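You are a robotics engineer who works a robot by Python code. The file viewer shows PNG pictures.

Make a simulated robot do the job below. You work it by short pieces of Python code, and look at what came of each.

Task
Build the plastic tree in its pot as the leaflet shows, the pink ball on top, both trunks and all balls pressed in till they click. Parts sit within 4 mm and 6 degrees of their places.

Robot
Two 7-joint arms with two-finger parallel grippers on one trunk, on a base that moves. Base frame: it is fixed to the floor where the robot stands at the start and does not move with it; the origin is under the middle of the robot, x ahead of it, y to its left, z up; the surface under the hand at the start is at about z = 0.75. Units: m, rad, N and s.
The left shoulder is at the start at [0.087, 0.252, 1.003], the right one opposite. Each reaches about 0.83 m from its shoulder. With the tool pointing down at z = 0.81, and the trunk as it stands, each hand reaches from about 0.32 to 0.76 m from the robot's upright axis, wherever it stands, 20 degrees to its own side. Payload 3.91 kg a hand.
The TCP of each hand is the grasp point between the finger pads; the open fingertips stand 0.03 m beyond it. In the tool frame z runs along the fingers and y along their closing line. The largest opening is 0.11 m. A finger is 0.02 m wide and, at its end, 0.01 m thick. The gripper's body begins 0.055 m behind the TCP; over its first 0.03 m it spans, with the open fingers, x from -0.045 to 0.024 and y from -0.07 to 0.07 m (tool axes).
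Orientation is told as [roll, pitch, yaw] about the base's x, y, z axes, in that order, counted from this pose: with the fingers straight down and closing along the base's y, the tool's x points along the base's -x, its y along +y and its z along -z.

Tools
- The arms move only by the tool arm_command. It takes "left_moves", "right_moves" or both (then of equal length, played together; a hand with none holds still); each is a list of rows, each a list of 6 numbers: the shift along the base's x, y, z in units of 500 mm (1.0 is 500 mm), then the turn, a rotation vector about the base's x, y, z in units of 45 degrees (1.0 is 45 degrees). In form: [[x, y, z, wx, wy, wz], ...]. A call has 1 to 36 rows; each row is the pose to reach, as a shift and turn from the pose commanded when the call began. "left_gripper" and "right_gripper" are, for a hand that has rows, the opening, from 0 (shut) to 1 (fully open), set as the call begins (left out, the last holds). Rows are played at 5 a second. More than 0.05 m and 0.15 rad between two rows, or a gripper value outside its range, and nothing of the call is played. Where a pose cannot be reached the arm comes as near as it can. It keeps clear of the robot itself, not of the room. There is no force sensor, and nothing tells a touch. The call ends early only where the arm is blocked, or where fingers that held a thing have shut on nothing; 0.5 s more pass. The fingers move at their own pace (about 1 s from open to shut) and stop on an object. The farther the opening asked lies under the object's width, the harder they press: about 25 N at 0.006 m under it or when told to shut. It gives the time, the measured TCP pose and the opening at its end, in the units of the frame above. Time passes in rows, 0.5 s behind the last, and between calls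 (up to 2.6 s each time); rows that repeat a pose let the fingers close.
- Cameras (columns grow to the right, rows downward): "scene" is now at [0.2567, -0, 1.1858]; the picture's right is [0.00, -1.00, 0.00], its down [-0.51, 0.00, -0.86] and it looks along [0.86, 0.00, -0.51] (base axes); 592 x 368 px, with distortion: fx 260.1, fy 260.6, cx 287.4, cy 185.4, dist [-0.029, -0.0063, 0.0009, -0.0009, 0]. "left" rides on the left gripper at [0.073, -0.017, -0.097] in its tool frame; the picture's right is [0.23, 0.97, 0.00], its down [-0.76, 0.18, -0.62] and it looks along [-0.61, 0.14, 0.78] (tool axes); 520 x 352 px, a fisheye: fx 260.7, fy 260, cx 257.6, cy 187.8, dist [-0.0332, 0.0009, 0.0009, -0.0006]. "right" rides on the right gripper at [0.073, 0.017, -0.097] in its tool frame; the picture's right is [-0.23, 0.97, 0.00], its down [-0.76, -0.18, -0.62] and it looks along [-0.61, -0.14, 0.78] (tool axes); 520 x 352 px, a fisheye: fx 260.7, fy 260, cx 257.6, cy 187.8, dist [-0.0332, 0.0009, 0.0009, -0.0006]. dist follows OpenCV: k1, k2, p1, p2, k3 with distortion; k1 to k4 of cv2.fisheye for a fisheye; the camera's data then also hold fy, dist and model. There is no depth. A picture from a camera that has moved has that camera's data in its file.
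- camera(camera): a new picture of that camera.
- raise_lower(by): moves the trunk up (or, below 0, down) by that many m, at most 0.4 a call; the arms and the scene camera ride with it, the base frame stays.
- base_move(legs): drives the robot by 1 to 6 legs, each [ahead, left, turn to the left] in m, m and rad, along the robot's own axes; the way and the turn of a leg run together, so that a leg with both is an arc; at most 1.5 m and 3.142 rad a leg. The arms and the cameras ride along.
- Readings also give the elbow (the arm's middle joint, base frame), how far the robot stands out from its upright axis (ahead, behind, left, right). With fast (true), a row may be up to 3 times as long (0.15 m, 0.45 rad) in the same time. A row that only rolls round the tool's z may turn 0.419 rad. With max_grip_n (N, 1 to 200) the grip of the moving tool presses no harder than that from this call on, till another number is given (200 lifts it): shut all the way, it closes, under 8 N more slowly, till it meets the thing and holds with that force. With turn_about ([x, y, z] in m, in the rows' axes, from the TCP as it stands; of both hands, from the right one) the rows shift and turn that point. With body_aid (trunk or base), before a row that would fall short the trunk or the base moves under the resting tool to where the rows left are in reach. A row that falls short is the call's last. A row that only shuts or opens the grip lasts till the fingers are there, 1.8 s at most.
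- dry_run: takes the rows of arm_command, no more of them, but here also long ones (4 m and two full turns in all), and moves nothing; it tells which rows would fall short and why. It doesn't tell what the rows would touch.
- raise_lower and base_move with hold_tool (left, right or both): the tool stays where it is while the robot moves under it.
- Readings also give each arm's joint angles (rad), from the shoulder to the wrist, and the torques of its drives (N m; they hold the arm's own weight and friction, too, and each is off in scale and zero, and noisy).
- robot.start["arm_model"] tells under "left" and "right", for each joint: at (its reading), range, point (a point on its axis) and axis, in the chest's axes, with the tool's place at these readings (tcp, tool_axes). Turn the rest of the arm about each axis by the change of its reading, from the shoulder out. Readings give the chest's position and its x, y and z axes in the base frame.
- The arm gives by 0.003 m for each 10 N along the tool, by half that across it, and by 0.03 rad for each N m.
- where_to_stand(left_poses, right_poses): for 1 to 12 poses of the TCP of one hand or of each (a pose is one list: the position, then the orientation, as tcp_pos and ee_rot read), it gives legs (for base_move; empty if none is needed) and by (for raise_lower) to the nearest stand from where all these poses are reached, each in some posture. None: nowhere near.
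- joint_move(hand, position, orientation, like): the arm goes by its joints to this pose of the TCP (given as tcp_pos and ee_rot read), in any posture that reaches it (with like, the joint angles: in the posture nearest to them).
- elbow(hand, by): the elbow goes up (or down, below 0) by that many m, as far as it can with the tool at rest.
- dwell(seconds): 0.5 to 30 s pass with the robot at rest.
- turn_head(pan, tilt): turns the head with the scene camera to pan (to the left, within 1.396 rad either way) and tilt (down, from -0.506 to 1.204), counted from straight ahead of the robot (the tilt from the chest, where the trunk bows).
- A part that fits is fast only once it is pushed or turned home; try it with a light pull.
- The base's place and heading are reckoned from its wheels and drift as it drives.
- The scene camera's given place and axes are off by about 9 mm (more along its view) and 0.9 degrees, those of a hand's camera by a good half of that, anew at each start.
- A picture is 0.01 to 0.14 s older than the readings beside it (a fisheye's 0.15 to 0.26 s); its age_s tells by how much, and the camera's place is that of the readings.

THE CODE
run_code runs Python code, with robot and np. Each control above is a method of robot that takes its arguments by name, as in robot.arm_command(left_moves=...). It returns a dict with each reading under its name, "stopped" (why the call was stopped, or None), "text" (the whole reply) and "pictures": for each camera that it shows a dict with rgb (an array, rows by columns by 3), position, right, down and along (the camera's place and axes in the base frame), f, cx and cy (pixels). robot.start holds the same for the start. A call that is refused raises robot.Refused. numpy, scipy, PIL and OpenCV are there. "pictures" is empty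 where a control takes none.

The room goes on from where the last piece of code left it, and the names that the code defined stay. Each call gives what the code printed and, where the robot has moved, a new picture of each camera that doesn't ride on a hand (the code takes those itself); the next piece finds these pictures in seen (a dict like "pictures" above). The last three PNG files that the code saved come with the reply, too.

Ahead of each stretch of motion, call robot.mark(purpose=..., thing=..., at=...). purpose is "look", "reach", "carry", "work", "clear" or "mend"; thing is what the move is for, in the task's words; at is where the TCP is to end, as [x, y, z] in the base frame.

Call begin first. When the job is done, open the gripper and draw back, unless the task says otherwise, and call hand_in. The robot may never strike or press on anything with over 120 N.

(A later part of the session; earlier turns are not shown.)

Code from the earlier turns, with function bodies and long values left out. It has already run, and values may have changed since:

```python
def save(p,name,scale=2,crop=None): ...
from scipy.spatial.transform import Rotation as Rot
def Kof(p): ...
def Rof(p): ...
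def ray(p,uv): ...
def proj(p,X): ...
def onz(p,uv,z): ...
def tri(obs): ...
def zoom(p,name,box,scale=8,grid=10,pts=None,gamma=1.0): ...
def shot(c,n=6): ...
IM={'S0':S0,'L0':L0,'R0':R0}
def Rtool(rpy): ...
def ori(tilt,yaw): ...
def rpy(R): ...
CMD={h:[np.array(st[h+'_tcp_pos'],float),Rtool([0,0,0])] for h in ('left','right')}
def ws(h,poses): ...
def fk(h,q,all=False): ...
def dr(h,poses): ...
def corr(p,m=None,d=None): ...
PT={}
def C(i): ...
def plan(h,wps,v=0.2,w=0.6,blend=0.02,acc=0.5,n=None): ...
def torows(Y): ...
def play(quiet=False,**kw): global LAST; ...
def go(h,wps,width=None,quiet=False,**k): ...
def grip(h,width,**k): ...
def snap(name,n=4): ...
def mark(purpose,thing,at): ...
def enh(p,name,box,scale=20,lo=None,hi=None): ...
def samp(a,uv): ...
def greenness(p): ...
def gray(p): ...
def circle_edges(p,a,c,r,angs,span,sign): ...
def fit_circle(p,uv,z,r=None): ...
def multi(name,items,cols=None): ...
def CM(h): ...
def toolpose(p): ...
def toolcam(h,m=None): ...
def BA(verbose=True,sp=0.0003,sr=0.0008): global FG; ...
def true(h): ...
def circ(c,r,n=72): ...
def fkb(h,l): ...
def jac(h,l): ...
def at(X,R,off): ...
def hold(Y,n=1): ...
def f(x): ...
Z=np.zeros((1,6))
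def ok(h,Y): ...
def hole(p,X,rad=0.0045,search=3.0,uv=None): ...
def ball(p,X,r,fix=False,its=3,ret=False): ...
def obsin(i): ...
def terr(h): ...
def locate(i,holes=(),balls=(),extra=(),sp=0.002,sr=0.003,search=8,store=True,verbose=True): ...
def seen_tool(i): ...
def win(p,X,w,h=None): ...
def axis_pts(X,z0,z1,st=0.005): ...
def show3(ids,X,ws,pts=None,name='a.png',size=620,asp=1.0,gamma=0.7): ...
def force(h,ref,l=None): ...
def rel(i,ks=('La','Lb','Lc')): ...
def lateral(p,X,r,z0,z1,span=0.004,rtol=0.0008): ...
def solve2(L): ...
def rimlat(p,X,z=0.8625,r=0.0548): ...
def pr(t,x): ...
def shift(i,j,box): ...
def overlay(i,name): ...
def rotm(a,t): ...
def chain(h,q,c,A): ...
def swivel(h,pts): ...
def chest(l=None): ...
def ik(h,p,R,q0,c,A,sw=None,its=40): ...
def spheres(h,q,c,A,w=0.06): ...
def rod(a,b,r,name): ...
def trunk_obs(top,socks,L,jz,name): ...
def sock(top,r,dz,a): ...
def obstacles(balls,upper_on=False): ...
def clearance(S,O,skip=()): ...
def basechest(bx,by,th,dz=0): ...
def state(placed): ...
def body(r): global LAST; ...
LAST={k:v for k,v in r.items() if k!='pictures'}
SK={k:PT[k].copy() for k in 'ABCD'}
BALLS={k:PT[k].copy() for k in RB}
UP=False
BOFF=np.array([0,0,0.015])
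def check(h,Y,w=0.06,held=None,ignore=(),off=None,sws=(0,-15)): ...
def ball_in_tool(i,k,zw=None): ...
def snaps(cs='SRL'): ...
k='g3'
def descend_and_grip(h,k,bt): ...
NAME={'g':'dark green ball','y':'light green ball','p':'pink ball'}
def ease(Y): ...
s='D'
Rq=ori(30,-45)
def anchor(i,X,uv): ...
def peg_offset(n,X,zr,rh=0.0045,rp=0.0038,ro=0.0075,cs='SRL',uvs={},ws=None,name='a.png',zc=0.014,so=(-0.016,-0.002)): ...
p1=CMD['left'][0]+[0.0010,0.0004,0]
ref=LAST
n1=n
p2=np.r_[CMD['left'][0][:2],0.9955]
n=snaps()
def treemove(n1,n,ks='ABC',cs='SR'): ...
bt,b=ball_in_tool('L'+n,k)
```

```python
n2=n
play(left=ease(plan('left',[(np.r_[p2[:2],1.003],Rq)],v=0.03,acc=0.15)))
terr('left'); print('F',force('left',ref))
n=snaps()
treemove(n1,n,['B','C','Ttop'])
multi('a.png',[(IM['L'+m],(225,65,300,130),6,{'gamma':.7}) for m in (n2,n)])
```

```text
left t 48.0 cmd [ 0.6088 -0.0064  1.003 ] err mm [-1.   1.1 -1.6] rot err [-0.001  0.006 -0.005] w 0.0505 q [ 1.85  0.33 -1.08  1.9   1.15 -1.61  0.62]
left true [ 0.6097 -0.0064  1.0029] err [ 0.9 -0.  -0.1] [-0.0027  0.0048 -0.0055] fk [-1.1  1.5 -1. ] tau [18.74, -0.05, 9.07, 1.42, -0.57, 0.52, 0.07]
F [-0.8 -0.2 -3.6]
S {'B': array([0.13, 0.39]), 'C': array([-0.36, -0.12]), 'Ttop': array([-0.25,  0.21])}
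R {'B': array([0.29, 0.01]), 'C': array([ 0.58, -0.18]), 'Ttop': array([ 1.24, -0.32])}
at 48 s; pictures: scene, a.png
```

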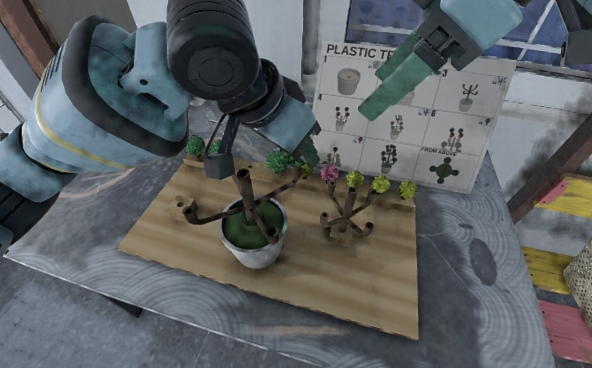

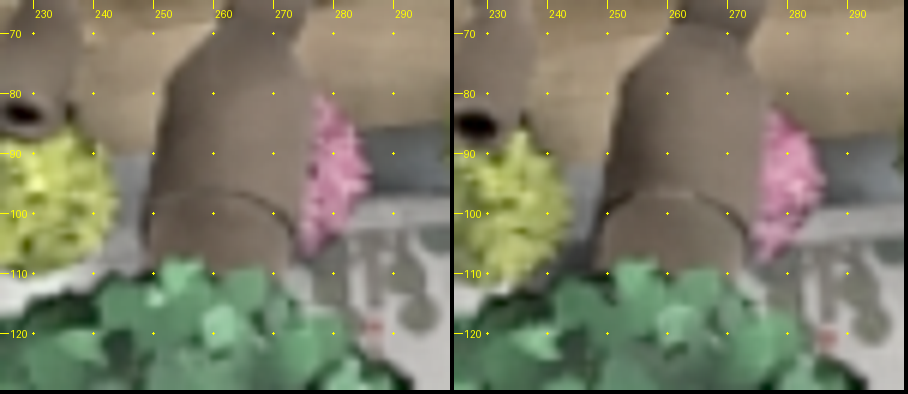

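```python
def release(h,k,w,X):
    mark('clear',NAME[k[0]],CMD[h][0]); r=grip(h,w,quiet=True); BALLS[k]=X
    assert r[h+'_width']>w-0.003,r[h+'_width']
def reach_ball(h,k,wps,Rg,w,minarm=15,width=None,dz=0.025):
    Y=ease(plan(h,wps+[at(BALLS[k]+[0,0,0.075],Rg,BOFF),at(BALLS[k]+[0,0,dz],Rg,BOFF)],v=0.18,acc=0.3,blend=0.035))
    res=check(h,Y,w)
    assert res['arm'][0]>=minarm and res['fingers'][0]>=1
    mark('reach',NAME[k[0]],at(BALLS[k],Rg,BOFF)[0])
    play(**{h:Y,h+'_w':width})
    n=snaps(); terr(h)
    bt,b=ball_in_tool(h[0].upper()+n,k,BALLS[k][2]); print(n,bt,b,((CMD[h][0]+Rg@bt-BALLS[k])*1000).round(1))
    check(h,plan(h,[at(BALLS[k],Rg,BOFF)]),w,sws=(0,))
    return n,bt
release('left',k,0.059,SK[s]+[0,0,0.035])
k='g4'; Rg=ori(30,-85); p0=CMD['left'][0].copy()
n,bt=reach_ball('left',k,[(p0+[0,0,0.06],Rq),at(BALLS[k]+[-0.01,0,0.235],ori(30,-78),BOFF)],Rg,0.059)
save(IM['L'+n],'a.png',1.5)
```

```text
clear {'arm': (21, 'fore', 'A', 15), 'fingers': (4, 'finger', 'g3', 0), 'held': (999,)} rows 17 qmax [2.08 0.33 1.16 1.9  1.59 1.86 0.91] q4min 0.92
left t 52.3 cmd [0.7637 0.036  0.858 ] err mm [-3.3  1.  -0.5] rot err [-0.002  0.004 -0.003] w 0.0593 q [ 1.73  0.18 -1.01  0.93  1.39 -1.38 -0.89]
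left true [0.7627 0.0371 0.858 ] err [-1.1  1.1 -0. ] [-0.0008  0.0041 -0.002 ] fk [-2.8  0.5  0. ] tau [21.53, -0.24, 5.46, 4.35, 0.45, 0.24, 0.08]
27 [0.0126 0.0036 0.0366] (array([265.44  , 120.9814]), np.float64(0.025636607783999864), 69) [3.6 0.4 0. ]
clear {'arm': (13, 'fore', 'A', 2), 'fingers': (5, 'finger', 'g4', 0), 'held': (999,)} rows 3 qmax [1.73 0.17 1.02 0.91 1.39 1.38 0.93] q4min 0.88
at 52 s; pictures: scene, a.png
```

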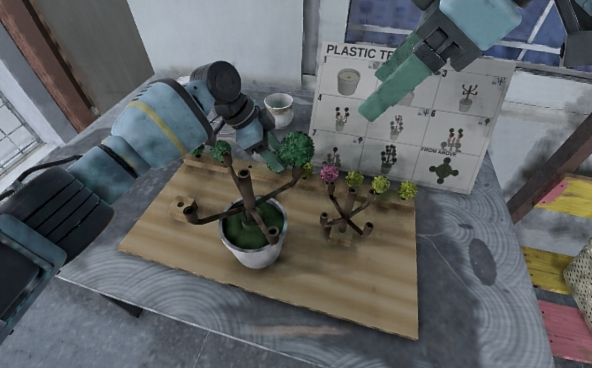

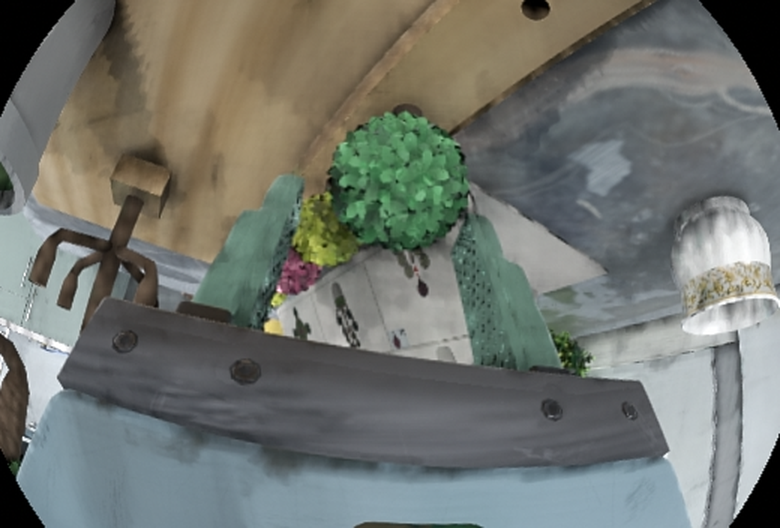

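```python
c,A=chest(); print(np.degrees(swivel('left',chain('left',LAST['left_joint angles'],c,A)[2])))
for t_,y_ in ((30,-85),(33,-90),(35,-90),(35,-95)):
    print(t_,y_,end=' '); check('left',plan('left',[at(BALLS[k]+[0.002,0,0],ori(t_,y_),BOFF)]),0.059,sws=(0,))
    p,R=at(BALLS[k],ori(t_,y_),BOFF); q,e=ik('left',p,R,LAST['left_joint angles'],c,A); print('   end',clearance(spheres('left',q,c,A),obstacles(BALLS,UP),('finger',)))
overlay('S'+n,'b.png'); save(IM['R'+n],'a.png',2)
```

```text
-33.8262192637582
30 -85 clear {'arm': (13, 'fore', 'A', 2), 'fingers': (3, 'finger', 'g4', 1), 'held': (999,)} rows 3 qmax [1.73 0.17 1.02 0.91 1.39 1.38 0.94] q4min 0.87
   end (13, 'fore', 'A')
33 -90 clear {'arm': (19, 'fore', 'A', 2), 'fingers': (3, 'finger', 'g4', 1), 'held': (999,)} rows 3 qmax [1.73 0.17 1.02 0.91 1.47 1.38 1.09] q4min 0.79
   end (18, 'fore', 'A')
35 -90 clear {'arm': (22, 'fore', 'A', 1), 'fingers': (3, 'finger', 'g4', 1), 'held': (999,)} rows 3 qmax [1.73 0.17 1.01 0.91 1.5  1.38 1.11] q4min 0.79
   end (20, 'fore', 'A')
35 -95 clear {'arm': (24, 'cam', 'g2', 3), 'fingers': (3, 'finger', 'g4', 2), 'held': (999,)} rows 4 qmax [1.74 0.17 1.02 0.91 1.53 1.38 1.25] q4min 0.68
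   end (22, 'fore', 'A')
at 52 s; pictures: b.png, a.png
```

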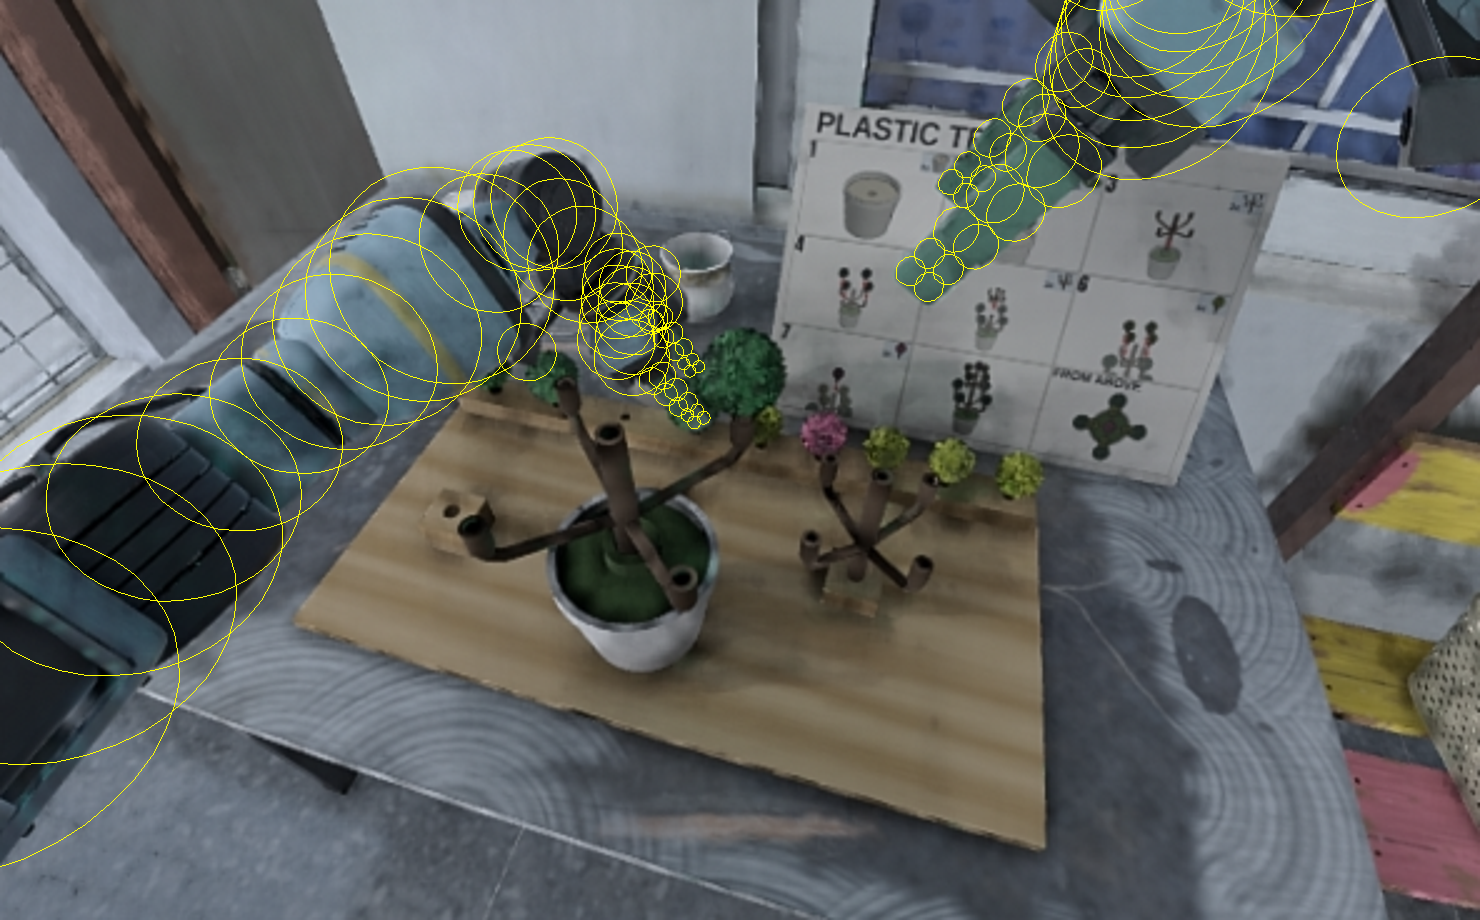

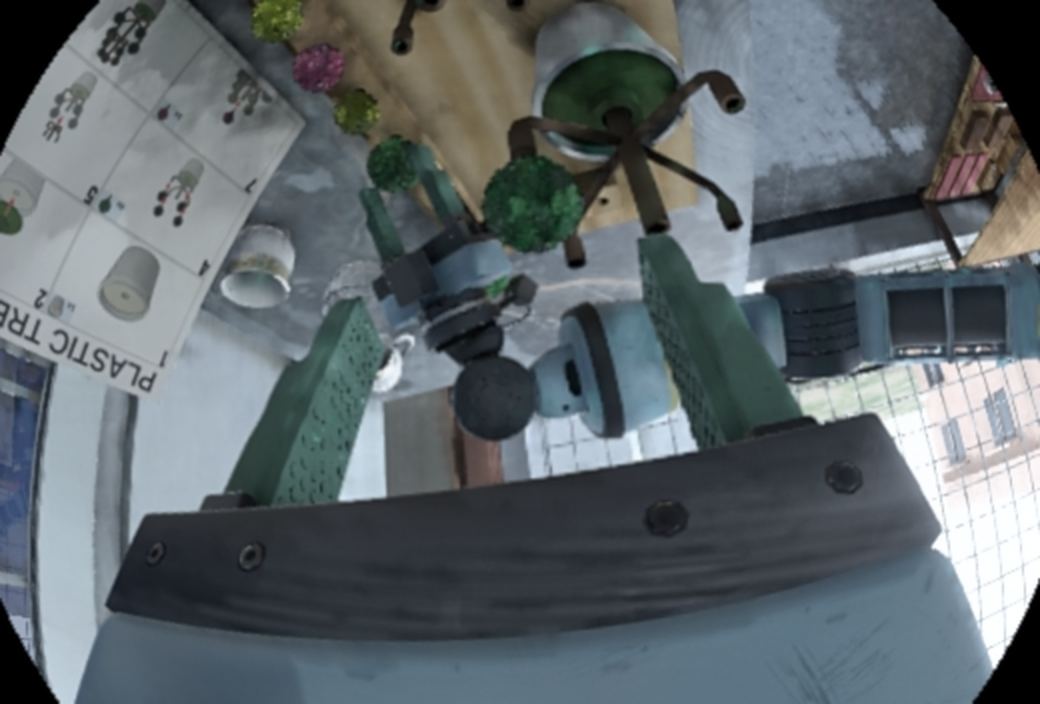

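```python
descend_and_grip('left',k,bt)
def carry_ball(h,k,wps,X,Rq,hgt,w,minarm=12):
    assert abs(LAST[h+'_width']-w)<0.003
    Y=ease(plan(h,wps+[at(X+[0,0,hgt+0.04],Rq,BOFF),at(X+[0,0,hgt],Rq,BOFF)],v=0.17,acc=0.25,blend=0.03))
    res=check(h,Y,w,held=k)
    assert res['arm'][0]>=minarm and res['held'][0]>=2 and res['fingers'][0]>=2
    mark('carry',NAME[k[0]],at(X+[0,0,hgt-0.03],Rq,BOFF)[0])
    play(**{h:Y})
    n=snaps(); terr(h); bt,b=ball_in_tool(h[0].upper()+n,k); print(n,bt,b)
    return n
s='C'; Rq=ori(30,-45); p0=CMD['left'][0].copy()
n=carry_ball('left',k,[(p0+[0,0,0.10],Rg),at((0.745,0.045,1.055),ori(30,-75),BOFF),at((0.60,0.075,1.07),ori(30,-55),BOFF)],SK[s]+[0.001,0.0003,0],Rq,0.063,0.0505)
off,cams=peg_offset(n,SK[s],(0.012,0.02),ro=0.0077,rp=0.0039)
```

```text
before closing 28 [ 0.0017 -0.0009  0.014 ] (array([252.4917, 156.3493]), np.float64(0.025546424565521267), 62)
width 0.0505
left true [0.7673 0.0373 0.8315] err [-0.   0.9 -1.4] [-0.0018  0.0058 -0.0016] fk [-2.4  0.1 -1.1] tau [21.14, -0.19, 5.41, 4.18, 0.53, 0.23, 0.05]
held 29 [-0.0002 -0.0001  0.0149] (array([253.3641, 158.8974]), np.float64(0.025774077172997668), 56)
clear {'arm': (13, 'fore', 'A', 0), 'fingers': (29, 'finger', 'y1', 0), 'held': (9, 'stem', 'C', 19)} rows 21 qmax [1.99 0.47 1.01 2.33 1.45 2.01 0.95] q4min 0.85
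left t 59.0 cmd [0.4891 0.0285 1.0276] err mm [-1.5  0.3 -1.2] rot err [-0.001 -0.002 -0.007] w 0.0505 q [ 1.96  0.45 -1.09  2.34  1.31 -1.69  0.98]
left true [0.4873 0.0283 1.0277] err [-1.7 -0.2  0. ] [-0.001  -0.0011 -0.0065] fk [-2.8 -0.1  0.4] tau [13.86, 1.01, 6.89, -0.47, -0.36, 0.29, 0.07]
30 [-0.0004 -0.0001  0.0148] (array([253.1571, 159.1459]), np.float64(0.025303800152168075), 48)
peg [-2.56  2.45] [(3.95, 3.7, 1.2), (1.35, 3.6, -0.95), (-0.05, 4.0, -0.39)]
socket wall [ 0.05 -0.86] [(-1.0, 7.2, -0.14), (0.15, 7.7, 0.11), (-0.6, 7.7, 0.05)]
dirs [array([-0.13,  0.99]), array([-1. , -0.1]), array([0.62, 0.79])] [np.float64(1.29), np.float64(1.15), np.float64(0.62)]
at 59 s; pictures: scene, a.png
```

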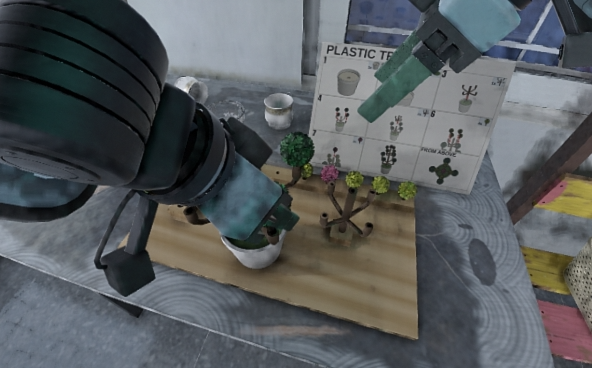

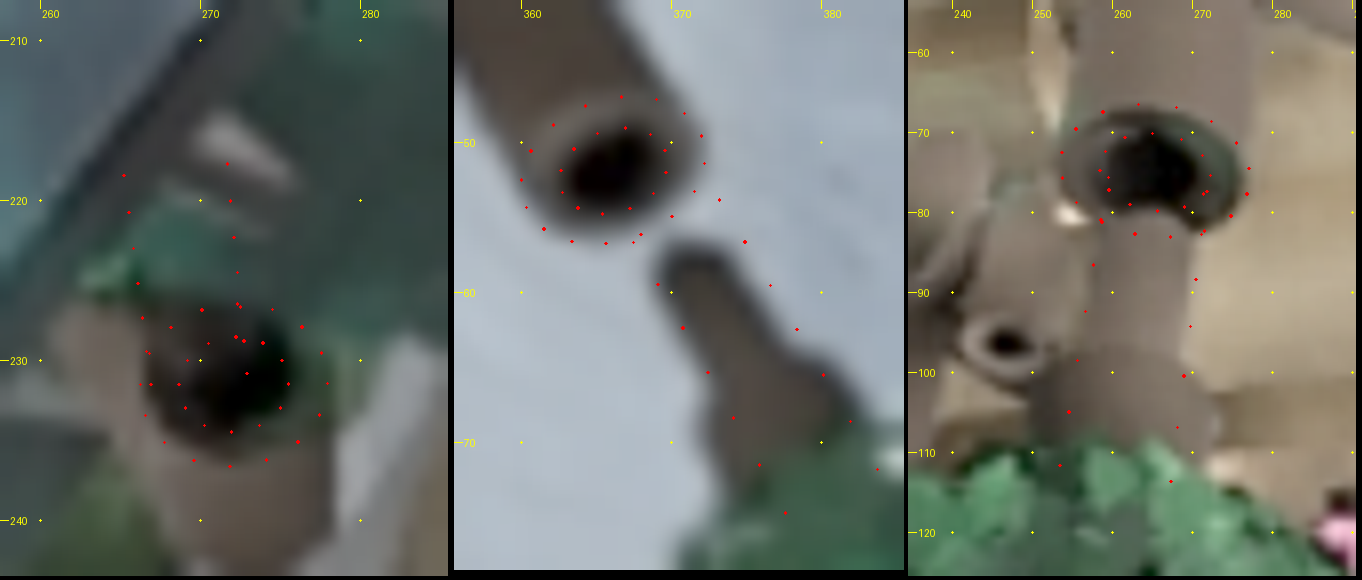

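```python
def start_in(h,k,X,off,depth=0.0145,full=0.029):
    global ref
    ref=LAST; R=CMD[h][1]; p1=CMD[h][0]-np.r_[off,0]
    mark('carry',NAME[k[0]],p1+[0,0,-full])
    play(**{h:ease(plan(h,[(p1+[0,0,-0.003],R),(p1+[0,0,-depth],R)],v=0.025,acc=0.08,blend=0.002))},quiet=True)
    terr(h); F=force(h,ref); print('F',F)
    n=snaps(); print(n,ball_in_tool(h[0].upper()+n,k))
    return n,F
def press(h,k,z,over=0.0045):
    global ref
    ref=LAST; R=CMD[h][1]; p2=np.r_[CMD[h][0][:2],z-over]
    mark('work',NAME[k[0]],p2+[0,0,over])
    play(**{h:ease(plan(h,[(p2,R)],v=0.025,acc=0.08))},quiet=True)
    T,_=terr(h); F=force(h,ref); print('F',F)
    n=snaps(); print(n,ball_in_tool(h[0].upper()+n,k))
    return n,F,T
def pull(h,z):
    play(**{h:ease(plan(h,[(np.r_[CMD[h][0][:2],z],CMD[h][1])],v=0.03,acc=0.15))},quiet=True)
    terr(h); F=force(h,ref); print('F',F)
    return snaps(),F
n1,F=start_in('left',k,SK[s],[-0.0014,0.00145])
ns=[n1]
if F[2]<2.5:
    n2,F,T=press('left',k,1.0); ns.append(n2)
    if abs(T[2]-1.0005)<0.002:
        n3,F=pull('left',1.003); ns.append(n3)
multi('a.png',[(IM['L'+m],(225,65,300,130),5,{'gamma':.7}) for m in ns])
treemove(n1,ns[-1],['B','A','Ttop'],'R')
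```

```text
left true [0.4891 0.0277 1.012 ] err [-1.4  0.7 -1.1] [-0.0002 -0.0023 -0.0064] fk [-2.2 -0.4  0.3] tau [13.68, 1.18, 7.02, -0.88, -0.28, 0.17, -0.02]
F [-0.3 -0.5  0.2]
31 (array([-0.0003,  0.0003,  0.0148]), (array([254.007 , 159.1741]), np.float64(0.0254978860292341), 46))
left true [0.4889 0.0269 1.0014] err [-1.5 -0.1  5.9] [-0.0077 -0.0051 -0.0047] fk [-1.7 -0.   5.2] tau [10.98, 0.84, 2.67, -0.26, 0.37, -0.67, 0.08]
F [ 0.2 -0.4 10.7]
32 (array([-0.0002,  0.0001,  0.0149]), (array([253.7221, 158.8659]), np.float64(0.02541391306480867), 47))
left true [0.4906 0.0272 1.002 ] err [ 0.2  0.1 -1. ] [-0.0026  0.0011 -0.0052] fk [-0.4  1.6 -1.1] tau [14.88, 0.18, 7.68, -0.2, -0.81, 0.2, 0.02]
F [-0.   0.3 -3.1]
R {'B': array([0.06, 0.48]), 'A': array([-0.29,  0.12]), 'Ttop': array([-0.2 ,  0.03])}
at 63 s; pictures: scene, a.png
```

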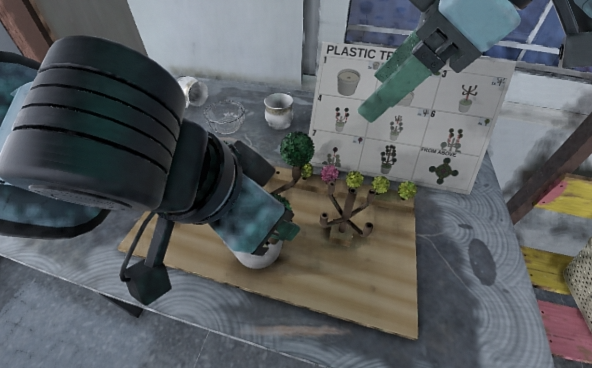

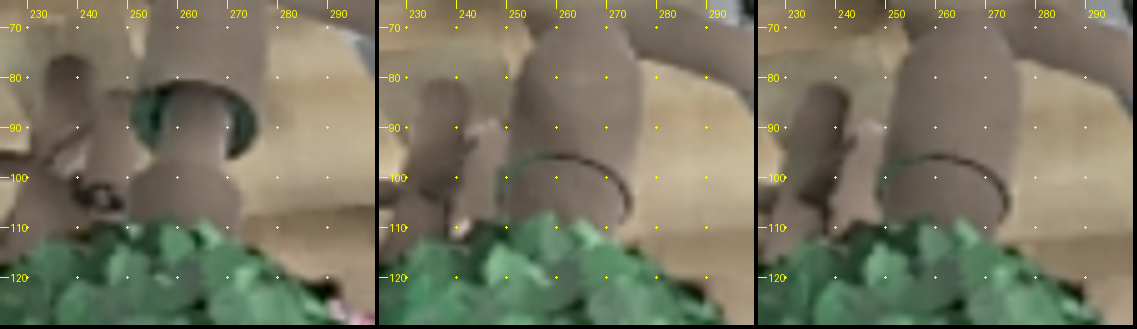

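```python
release('left',k,0.059,SK[s]+[0,0,0.035])
k='g2'; Rg=ori(30,-52); p0=CMD['left'][0].copy()
BALLS[k]=BALLS[k]+[0.002,0.0005,0]
n,bt=reach_ball('left',k,[(p0+[0,0,0.055],Rq),at((0.72,0.17,1.03),ori(30,-50),BOFF),at(BALLS[k]+[-0.005,0,0.14],Rg,BOFF)],Rg,0.059)
assert np.abs(bt-[0.0125,0,0.0367]).max()<0.005
descend_and_grip('left',k,bt-[0,0.0005,0])
s='A'; Rq=ori(30,-35); p0=CMD['left'][0].copy()
n=carry_ball('left',k,[(p0+[0,0,0.08],Rg),at((0.76,0.155,1.04),ori(30,-45),BOFF)],SK[s]+[0.0015,0,0],Rq,0.063,0.0505)
off,cams=peg_offset(n,SK[s],(0.012,0.02),ro=0.0077,rp=0.0039)
```

```text
clear {'arm': (39, 'body', 'g4', 0), 'fingers': (4, 'finger', 'g4', 0), 'held': (999,)} rows 20 qmax [2.02 0.71 1.2  2.35 1.52 1.94 0.98] q4min 1.1
left t 68.0 cmd [0.8034 0.1768 0.8578] err mm [-0.9  0.8  0.6] rot err [-0.004  0.001 -0.002] w 0.0594 q [ 1.71  0.47 -1.05  1.11  1.32 -1.22 -0.42]
left true [0.804  0.1759 0.8574] err [ 0.6 -0.9 -0.4] [-0.0038  0.0008 -0.0012] fk [-0.9  1.7  1.2] tau [20.1, 2.21, 6.68, 3.77, 0.27, 0.46, 0.08]
34 [ 0.0153 -0.0003  0.035 ] (array([259.7204, 116.2921]), np.float64(0.025697698878016803), 71) [-2.3  2.4  0. ]
clear {'arm': (24, 'body', 'g1', 2), 'fingers': (5, 'finger', 'g2', 0), 'held': (999,)} rows 3 qmax [1.71 0.47 1.05 1.1  1.32 1.21 0.44] q4min 1.07
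before closing 35 [0.0033 0.0001 0.0131] (array([255.2524, 155.103 ]), np.float64(0.025707340317521327), 62)
width 0.0503
left true [0.8023 0.1778 0.8318] err [ 0.4  0.5 -1. ] [-0.0042  0.001  -0.0029] fk [-0.7  1.1 -0.2] tau [20.5, 1.75, 6.77, 3.65, 0.33, 0.4, 0.04]
held 36 [0.     0.0007 0.0149] (array([254.8426, 158.6872]), np.float64(0.025677341263980916), 60)
clear {'arm': (26, 'body', 'g1', 0), 'fingers': (8, 'finger', 'g1', 0), 'held': (9, 'stem', 'A', 14)} rows 16 qmax [1.97 0.59 1.05 1.94 1.37 1.88 0.57] q4min 1.09
left t 73.8 cmd [0.6428 0.1121 1.0278] err mm [-2.2  1.4 -0.4] rot err [ 0.002 -0.001 -0.005] w 0.0503 q [ 1.9   0.62 -1.03  1.95  1.26 -1.59  0.59]
left true [0.6413 0.1127 1.0273] err [-1.4  0.6 -0.5] [ 0.0017 -0.0006 -0.003 ] fk [-2.   2.2 -2. ] tau [16.25, 0.63, 7.64, 0.44, -0.22, 0.49, -0.02]
37 [0.     0.0007 0.0149] (array([254.9166, 158.6365]), np.float64(0.025433799591087304), 58)
peg [0.61 0.19] [(-1.55, 3.4, -1.54), (0.35, 3.3, 0.84), (0.6, 3.9, 0.15)]
socket wall [ 0.3  -0.57] [(-1.2, 7.7, -0.56), (-0.2, 7.6, 0.31), (-0.3, 8.0, 0.06)]
dirs [array([-0.31,  0.95]), array([-0.92,  0.4 ]), array([0.47, 0.88])] [np.float64(1.73), np.float64(1.5), np.float64(0.62)]
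at 74 s; pictures: scene, a.png
```

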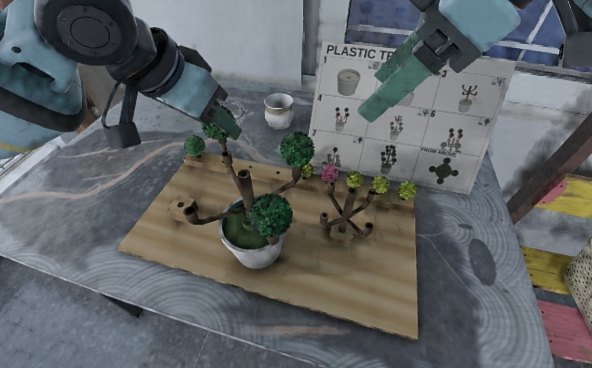

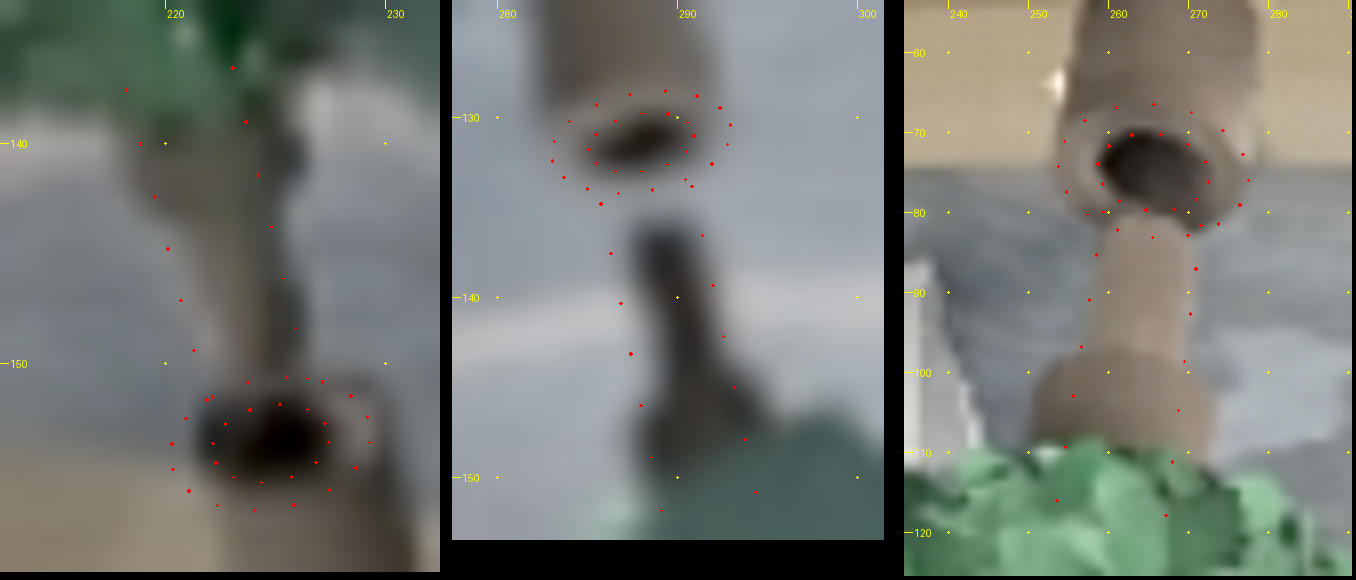

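```python
def seat_ball(h,k,X,off,zseat,box=(225,65,300,130),depth=0.0145):
    n1,F=start_in(h,k,X,off,depth); ns=[n1]
    if F[2]<2.5:
        n2,F,T=press(h,k,zseat,0.005); ns.append(n2)
        if abs(T[2]-zseat)<0.0025 and F[2]>6:
            n3,F=pull(h,zseat-0.005+F[2]*0.00052+0.002); ns.append(n3)
    multi('a.png',[(IM[h[0].upper()+m],box,5,{'gamma':.7}) for m in ns])
    return ns
ns=seat_ball('left',k,SK[s],[-0.0003,0.00085],1.001)
treemove(ns[0],ns[-1],['B','Ttop'],'R')
```

```text
left true [0.6411 0.1106 1.0129] err [-1.9 -0.7 -0.3] [ 0.0011  0.0032 -0.0055] fk [-1.4  1.7 -0.7] tau [16.27, 1.04, 7.76, 0.45, -0.57, 0.49, -0.02]
F [-1.2 -0.4 -0.1]
38 (array([0.    , 0.0007, 0.0149]), (array([254.9594, 158.6653]), np.float64(0.025449622041239763), 57))
left true [0.6418 0.111  1.0022] err [-1.2 -0.3  6.2] [-0.004  -0.0054 -0.0038] fk [-2.3  1.1  4.9] tau [12.05, 1.03, 3.69, 0.79, 0.53, -0.43, 0.03]
F [ 3.6 -0.2  9. ]
39 (array([0.0001, 0.0005, 0.015 ]), (array([254.5412, 158.4972]), np.float64(0.025370581584351612), 59))
left true [0.6427 0.1113 0.9997] err [-0.4  0.  -3. ] [ 0.0024  0.0006 -0.0033] fk [-2.4  0.4 -2.7] tau [17.92, 0.38, 8.24, 1.19, -0.28, 0.62, 0.12]
F [ 2.4  0.3 -2.8]
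R {'B': array([-0.33,  1.03]), 'Ttop': array([0.08, 0.01])}
at 77 s; pictures: scene, a.png
```

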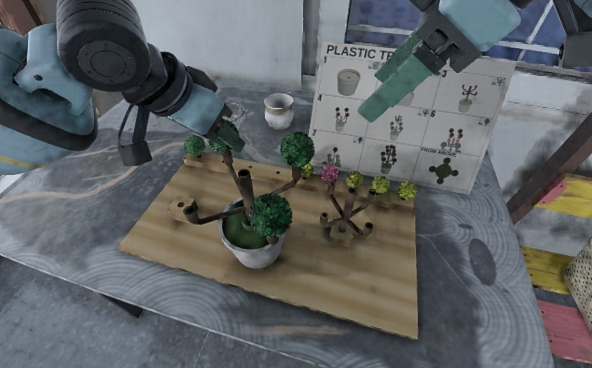

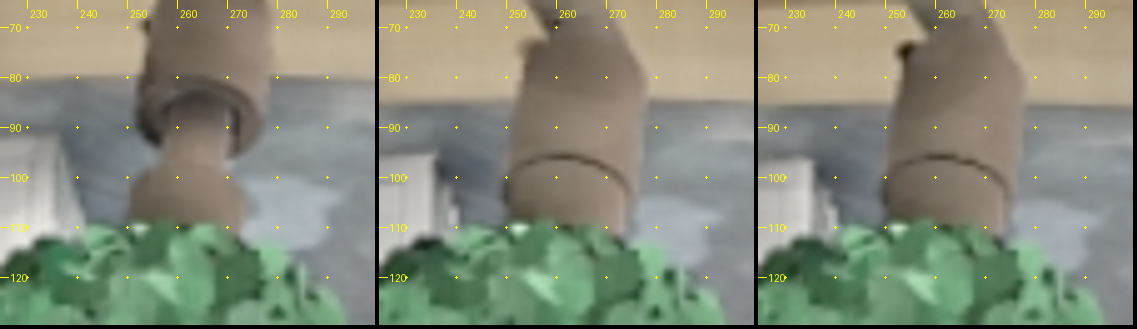

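```python
release('left',k,0.059,SK[s]+[0,0,0.035])
k='g1'; Rg=ori(30,-25); p0=CMD['left'][0].copy()
BALLS[k]=BALLS[k]+[0.001,0.001,0]
n,bt=reach_ball('left',k,[(p0+[0,0,0.06],Rq),at((0.76,0.20,1.02),ori(30,-29),BOFF),at(BALLS[k]+[-0.005,0,0.12],Rg,BOFF)],Rg,0.059)
assert np.abs(bt-[0.0125,0,0.0367]).max()<0.005
descend_and_grip('left',k,bt-[0,0.0004,0])
s='B'; Rq=ori(30,-25); p0=CMD['left'][0].copy()
n=carry_ball('left',k,[(p0+[0,0,0.07],Rg),at((0.70,0.225,1.05),Rq,BOFF)],SK[s]+[0.0015,-0.0007,0],Rq,0.063,0.0505)
off,cams=peg_offset(n,SK[s],(0.012,0.02),ro=0.0077,rp=0.0039)
```

```text
clear {'arm': (39, 'body', 'g2', 0), 'fingers': (4, 'finger', 'g2', 0), 'held': (999,)} rows 16 qmax [1.98 0.65 1.1  1.95 1.31 1.82 0.59] q4min 1.16
left t 81.4 cmd [0.8203 0.2453 0.8582] err mm [-2.   0.6 -0.4] rot err [-0.006 -0.004 -0.003] w 0.0594 q [ 1.7   0.57 -1.07  1.18  1.13 -1.16  0.06]
left true [0.8195 0.245  0.8576] err [-0.8 -0.2 -0.5] [-0.0038 -0.0017 -0.0036] fk [0.  0.2 0.1] tau [19.75, 2.28, 7.06, 3.28, 0.06, 0.49, 0.04]
41 [0.0143 0.     0.0356] (array([259.9193, 117.6725]), np.float64(0.025334160663966165), 67) [-1.8  0.9  0. ]
clear {'arm': (36, 'body', 'g1', 2), 'fingers': (5, 'finger', 'g1', 0), 'held': (999,)} rows 3 qmax [1.7  0.56 1.07 1.17 1.12 1.17 0.06] q4min 1.15
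before closing 42 [0.0045 0.0005 0.0124] (array([256.4894, 153.9895]), np.float64(0.02511575010030177), 62)
width 0.0505
left true [0.8188 0.2451 0.8335] err [-0.5 -0.1  0.3] [-0.0042 -0.0042 -0.0033] fk [-0.3 -0.1 -0.2] tau [20.03, 2.45, 6.74, 3.26, 0.1, 0.45, 0.04]
held 43 [0.0001 0.0001 0.015 ] (array([253.8248, 158.2719]), np.float64(0.0253704673867025), 61)
clear {'arm': (74, 'body', 'g2', 6), 'fingers': (49, 'finger', 'B', 18), 'held': (9, 'stem', 'B', 18)} rows 20 qmax [1.95 0.81 1.07 2.41 1.4  2.01 1.05] q4min 1.15
left t 87.8 cmd [0.5224 0.1447 1.0275] err mm [-2.6  0.4 -0.3] rot err [-0.006 -0.004 -0.003] w 0.0505 q [ 1.96  0.8  -1.05  2.41  1.35 -1.69  1.08]
left true [0.5202 0.1441 1.0267] err [-2.1 -0.5 -0.7] [-0.0078 -0.0027 -0.0037] fk [-2.7  0.1 -1.1] tau [12.86, 1.26, 6.69, -1.09, -0.35, 0.23, 0.02]
44 [-0.0001  0.0001  0.0149] (array([253.6627, 158.6802]), np.float64(0.02529971834811698), 50)
peg [-0.42 -0.66] [(-0.05, 4.5, 0.27), (0.15, 3.4, -0.24), (-0.8, 3.7, -0.04)]
socket wall [ 0.12 -0.44] [(-0.6, 8.0, -0.17), (-0.0, 7.4, 0.14), (-0.35, 7.7, 0.03)]
dirs [array([-0.55,  0.83]), array([-1.  ,  0.04]), array([0.3 , 0.95])] [np.float64(1.46), np.float64(1.52), np.float64(0.62)]
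at 88 s; pictures: scene, a.png
```

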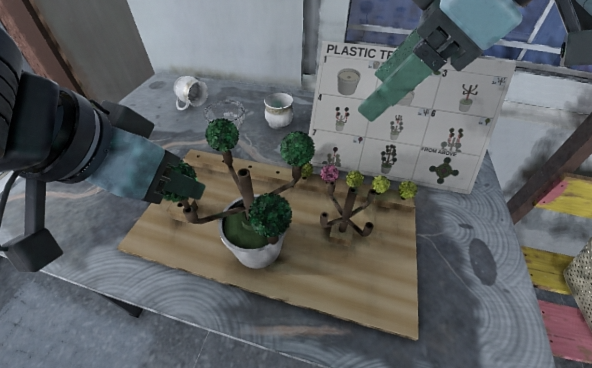

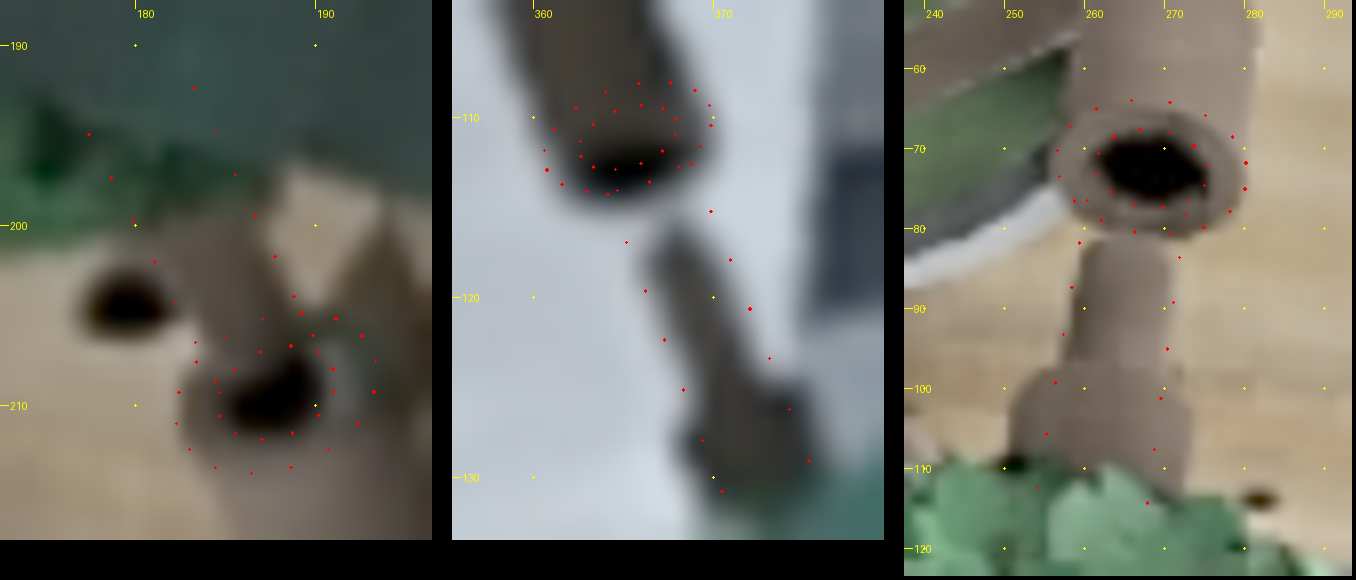

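```python
ns=seat_ball('left',k,SK[s],[-0.0002,-0.00055],1.001)
treemove(ns[0],ns[-1],['Ttop'],'R')
```

```text
left true [0.5222 0.1455 1.0131] err [-0.4  0.3  0.1] [-0.005  -0.0009 -0.0025] fk [-1.9  0.7 -0.2] tau [13.1, 1.66, 6.7, -0.78, -0.48, 0.11, 0.05]
F [ 0.2 -0.9 -0.6]
45 (array([-0.0001, -0.    ,  0.0149]), (array([253.5173, 158.6837]), np.float64(0.02503881973885385), 46))
left true [0.5215 0.1455 1.0021] err [-1.   0.3  6.1] [-0.0122 -0.0129 -0.0028] fk [-0.8  1.8  7.1] tau [8.15, 1.58, 2.17, -0.36, 0.56, -0.25, -0.03]
F [-0.8  1.6 14.1]
46 (array([-0.0002,  0.    ,  0.0149]), (array([253.5852, 158.7679]), np.float64(0.025085338201764208), 45))
left true [0.5224 0.1446 1.0038] err [-0.1 -0.6 -1.6] [-0.0122  0.0011 -0.0045] fk [-0.4  0.3 -3.5] tau [14.47, 2.21, 8.64, -1.14, -0.84, 0.12, -0.05]
F [ 0.2 -1.4 -5. ]
R {'Ttop': array([-0.02, -0.16])}
at 92 s; pictures: scene, a.png
```

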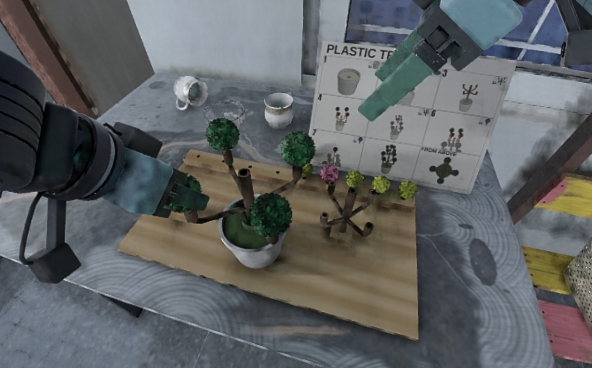

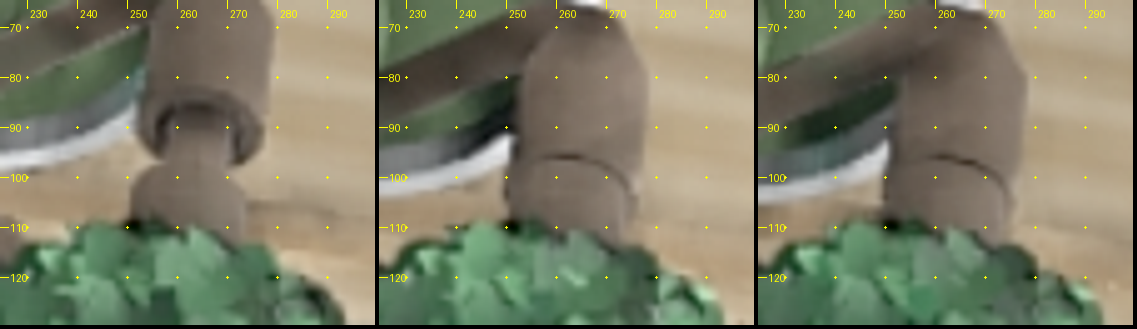

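```python
p0=CMD['left'][0].copy(); BALLS[k]=SK[s]+[0,0,0.035]
LW=(np.array([0.497,0.248,1.175]),ori(32,-68))
Y=plan('left',[(p0+[0,0,0.06],Rq),LW],blend=0.04,acc=0.35)
res=check('left',Y,0.085); assert res['arm'][0]>15
mark('clear','dark green ball',LW[0])
play(left=np.r_[Z,Y],left_w=0.085)
RU=ori(20,55); UOFF=np.array([0,0,0.010]); ug=PT['Utop']-[0,0,0.021]
Y=ease(plan('right',[at(ug+[-0.008,-0.012,0.11],RU,UOFF),at(ug+[0,0,0.035],RU,UOFF)],v=0.16,acc=0.3,blend=0.03))
res=check('right',Y,0.04); assert res['arm'][0]>12 and res['fingers'][0]>3
mark('reach','upper trunk',at(ug,RU,UOFF)[0])
play(right=Y,right_w=0.036)
n=snaps(); terr('right')
check('right',plan('right',[at(ug,RU,UOFF)]),0.036,sws=(0,))
pts=[PT[x] for x in('Ua','Ub','Uc','Ud','Utop','Ttop')]+list(BALLS.values())
multi('a.png',[(IM[i],(100,0,420,250),3,{'pts':proj(C(i),pts),'grid':20,'gamma':.8}) for i in ('R'+n,'L'+n)])
```

```text
clear {'arm': (42, 'body', 'g1', 0), 'fingers': (17, 'finger', 'g1', 0), 'held': (999,)} rows 11 qmax [2.61 1.2  1.35 2.43 2.2  1.95 1.07] q4min 2.05
left t 94.8 cmd [0.497 0.248 1.175] err mm [-1.   1.5 -0.2] rot err [-0.002  0.005 -0.007] w 0.0856 q [ 2.04  1.04 -0.64  2.05  2.05 -1.78  0.01]
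clear {'arm': (56, 'body', 'g3', 8), 'fingers': (11, 'finger', 'Ustand', 8), 'held': (999,)} rows 10 qmax [2.   0.61 0.94 2.01 2.05 2.01 2.98] q4min 1.93
right t 97.1 cmd [ 0.5958 -0.1104  0.9335] err mm [0.9 1.1 0.5] rot err [ 0.006 -0.003 -0.001] w 0.0362 q [ 1.74  0.64 -1.09  2.   -1.83  1.58 -2.86]
right true [ 0.5952 -0.109   0.9352] err [-0.7  1.4  1.7] [ 0.0063 -0.0006 -0.0018] fk [ 2.2  0.6 -0. ] tau [13.89, 2.97, 7.99, 1.71, 0.18, -0.49, -0.06]
clear {'arm': (33, 'body', 'Ustand', 2), 'fingers': (8, 'finger', 'Ustand', 1), 'held': (999,)} rows 3 qmax [1.73 0.65 1.11 2.01 1.9  1.59 2.88] q4min 2.01
at 97 s; pictures: scene, a.png
```

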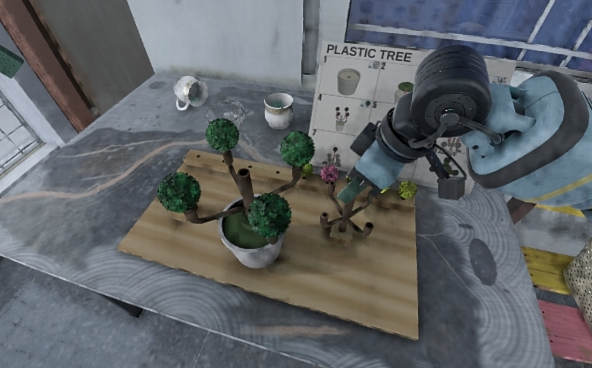

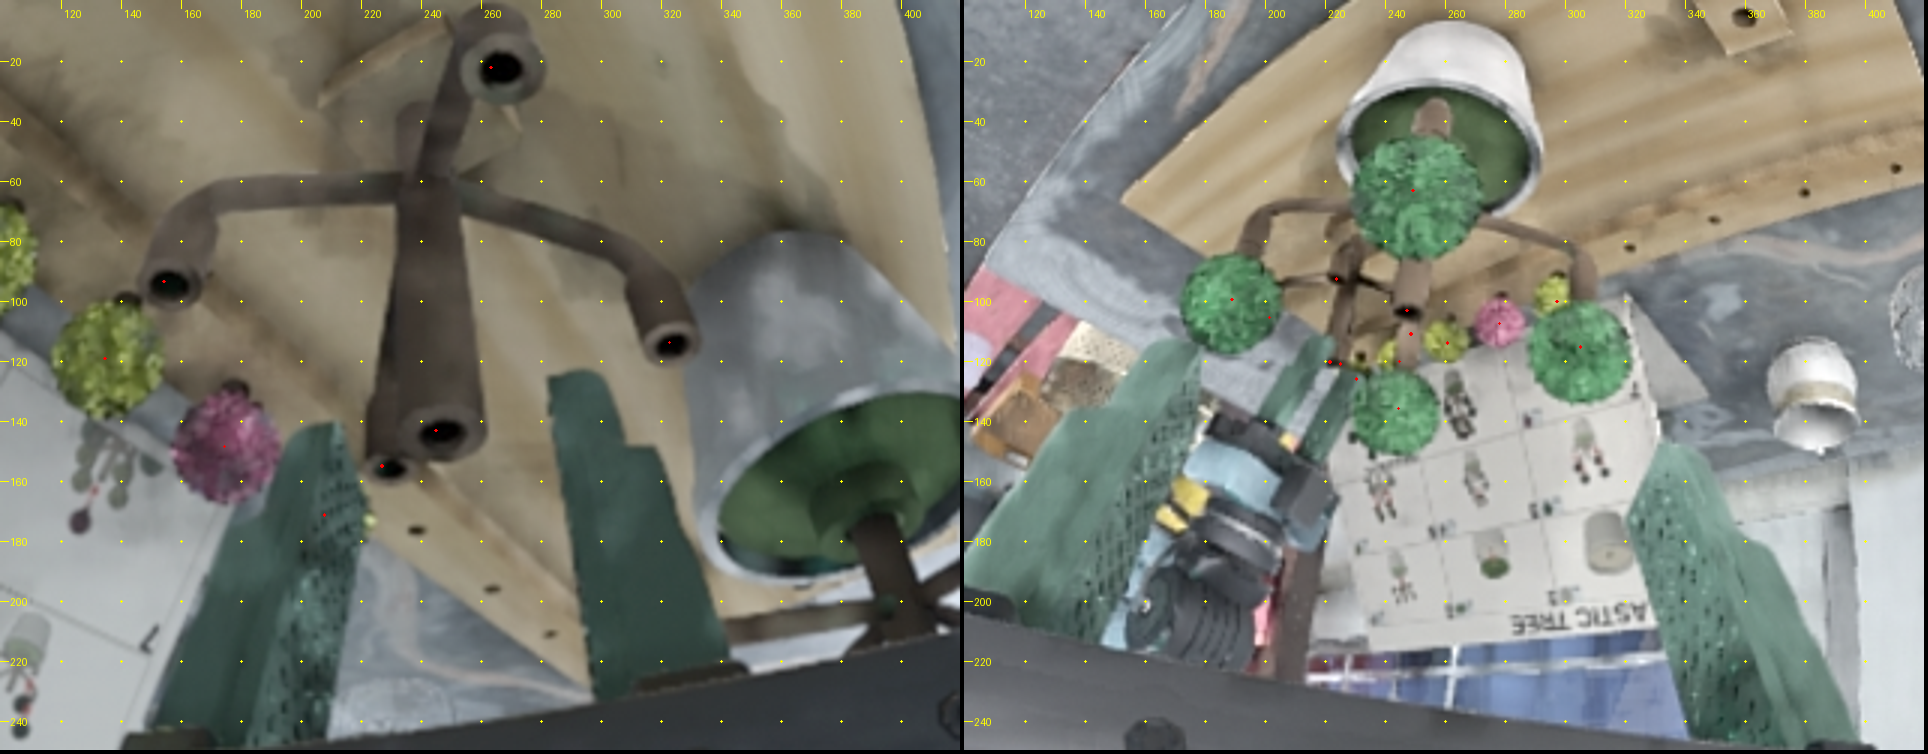

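```python
o=locate('R'+n,['Ua','Ub','Uc','Ud','Utop'],['y2','pink'],search=5)
T,R=seen_tool('R'+n); e=T-CMD['right'][0]; print(e*1000,Rot.from_matrix(R@RU.T).as_rotvec())
RU=Rot.from_rotvec([-0.005,0,0]).as_matrix()@ori(20,60)
mark('reach','upper trunk',at(ug,RU,UOFF)[0])
play(right=ease(plan('right',[(at(ug,RU,UOFF)[0]-e*[1,1,0.5],RU)],v=0.07,acc=0.2)))
n=snaps('R')
o=locate('R'+n,['Ua','Ub','Ud','Utop'],['y2','pink'],search=7)
T,R=seen_tool('R'+n); tt=R.T@(ug-T); print('trunk in tool',tt)
nU=n; TU=(T,R)
if abs(tt[1])<0.0012:
    grip('right',0.0); terr('right'); n=snaps('R')
multi('a.png',[(IM[i],(100,0,420,250),3,{'grid':20,'gamma':.75}) for i in ('R'+nU,'R'+n)])
```

```text
R48 shift mm [ 0.3 -1.6 -0.3] rot [ 0.0001 -0.0011  0.0004] {'Ua': (0.8, -0.1), 'Ub': (-0.4, 0.8), 'Uc': (-1.4, -0.0), 'Ud': (-0.5, -0.5), 'Utop': (0.9, -0.1), 'y2': (0.4, 0.0), 'pink': (-0.1, 0.2)}
[-0.2912 -0.1429  1.5188] [ 0.0064 -0.0017 -0.0014]
right t 98.4 cmd [ 0.5964 -0.1103  0.8978] err mm [ 0.8 -0.5  0.3] rot err [ 0.003 -0.002 -0.01 ] w 0.0362 q [ 1.68  0.65 -1.12  1.98 -1.87  1.52 -2.97]
R49 shift mm [ 0.7 -1.7  1. ] rot [ 0.0008 -0.0005 -0.0028] {'Ua': (-0.0, 1.0), 'Ub': (-0.2, 0.4), 'Ud': (-1.4, -1.5), 'Utop': (1.7, -0.4), 'y2': (-0.3, 0.2), 'pink': (0.4, -0.1)}
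trunk in tool [0.0007 0.0003 0.0112]
right t 99.2 cmd [ 0.5964 -0.1103  0.8978] err mm [ 1.  -0.6  0.3] rot err [ 0.004 -0.    -0.001] w 0.0147 q [ 1.68  0.65 -1.12  1.98 -1.87  1.52 -2.98]
right true [ 0.5957 -0.1099  0.8992] err [-0.7  0.4  1.4] [ 0.0015 -0.0008 -0.0031] fk [ 2.4  0.8 -0.5] tau [14.42, 2.56, 8.16, 2.53, 0.26, -0.37, -0.05]
at 99 s; pictures: scene, a.png
```

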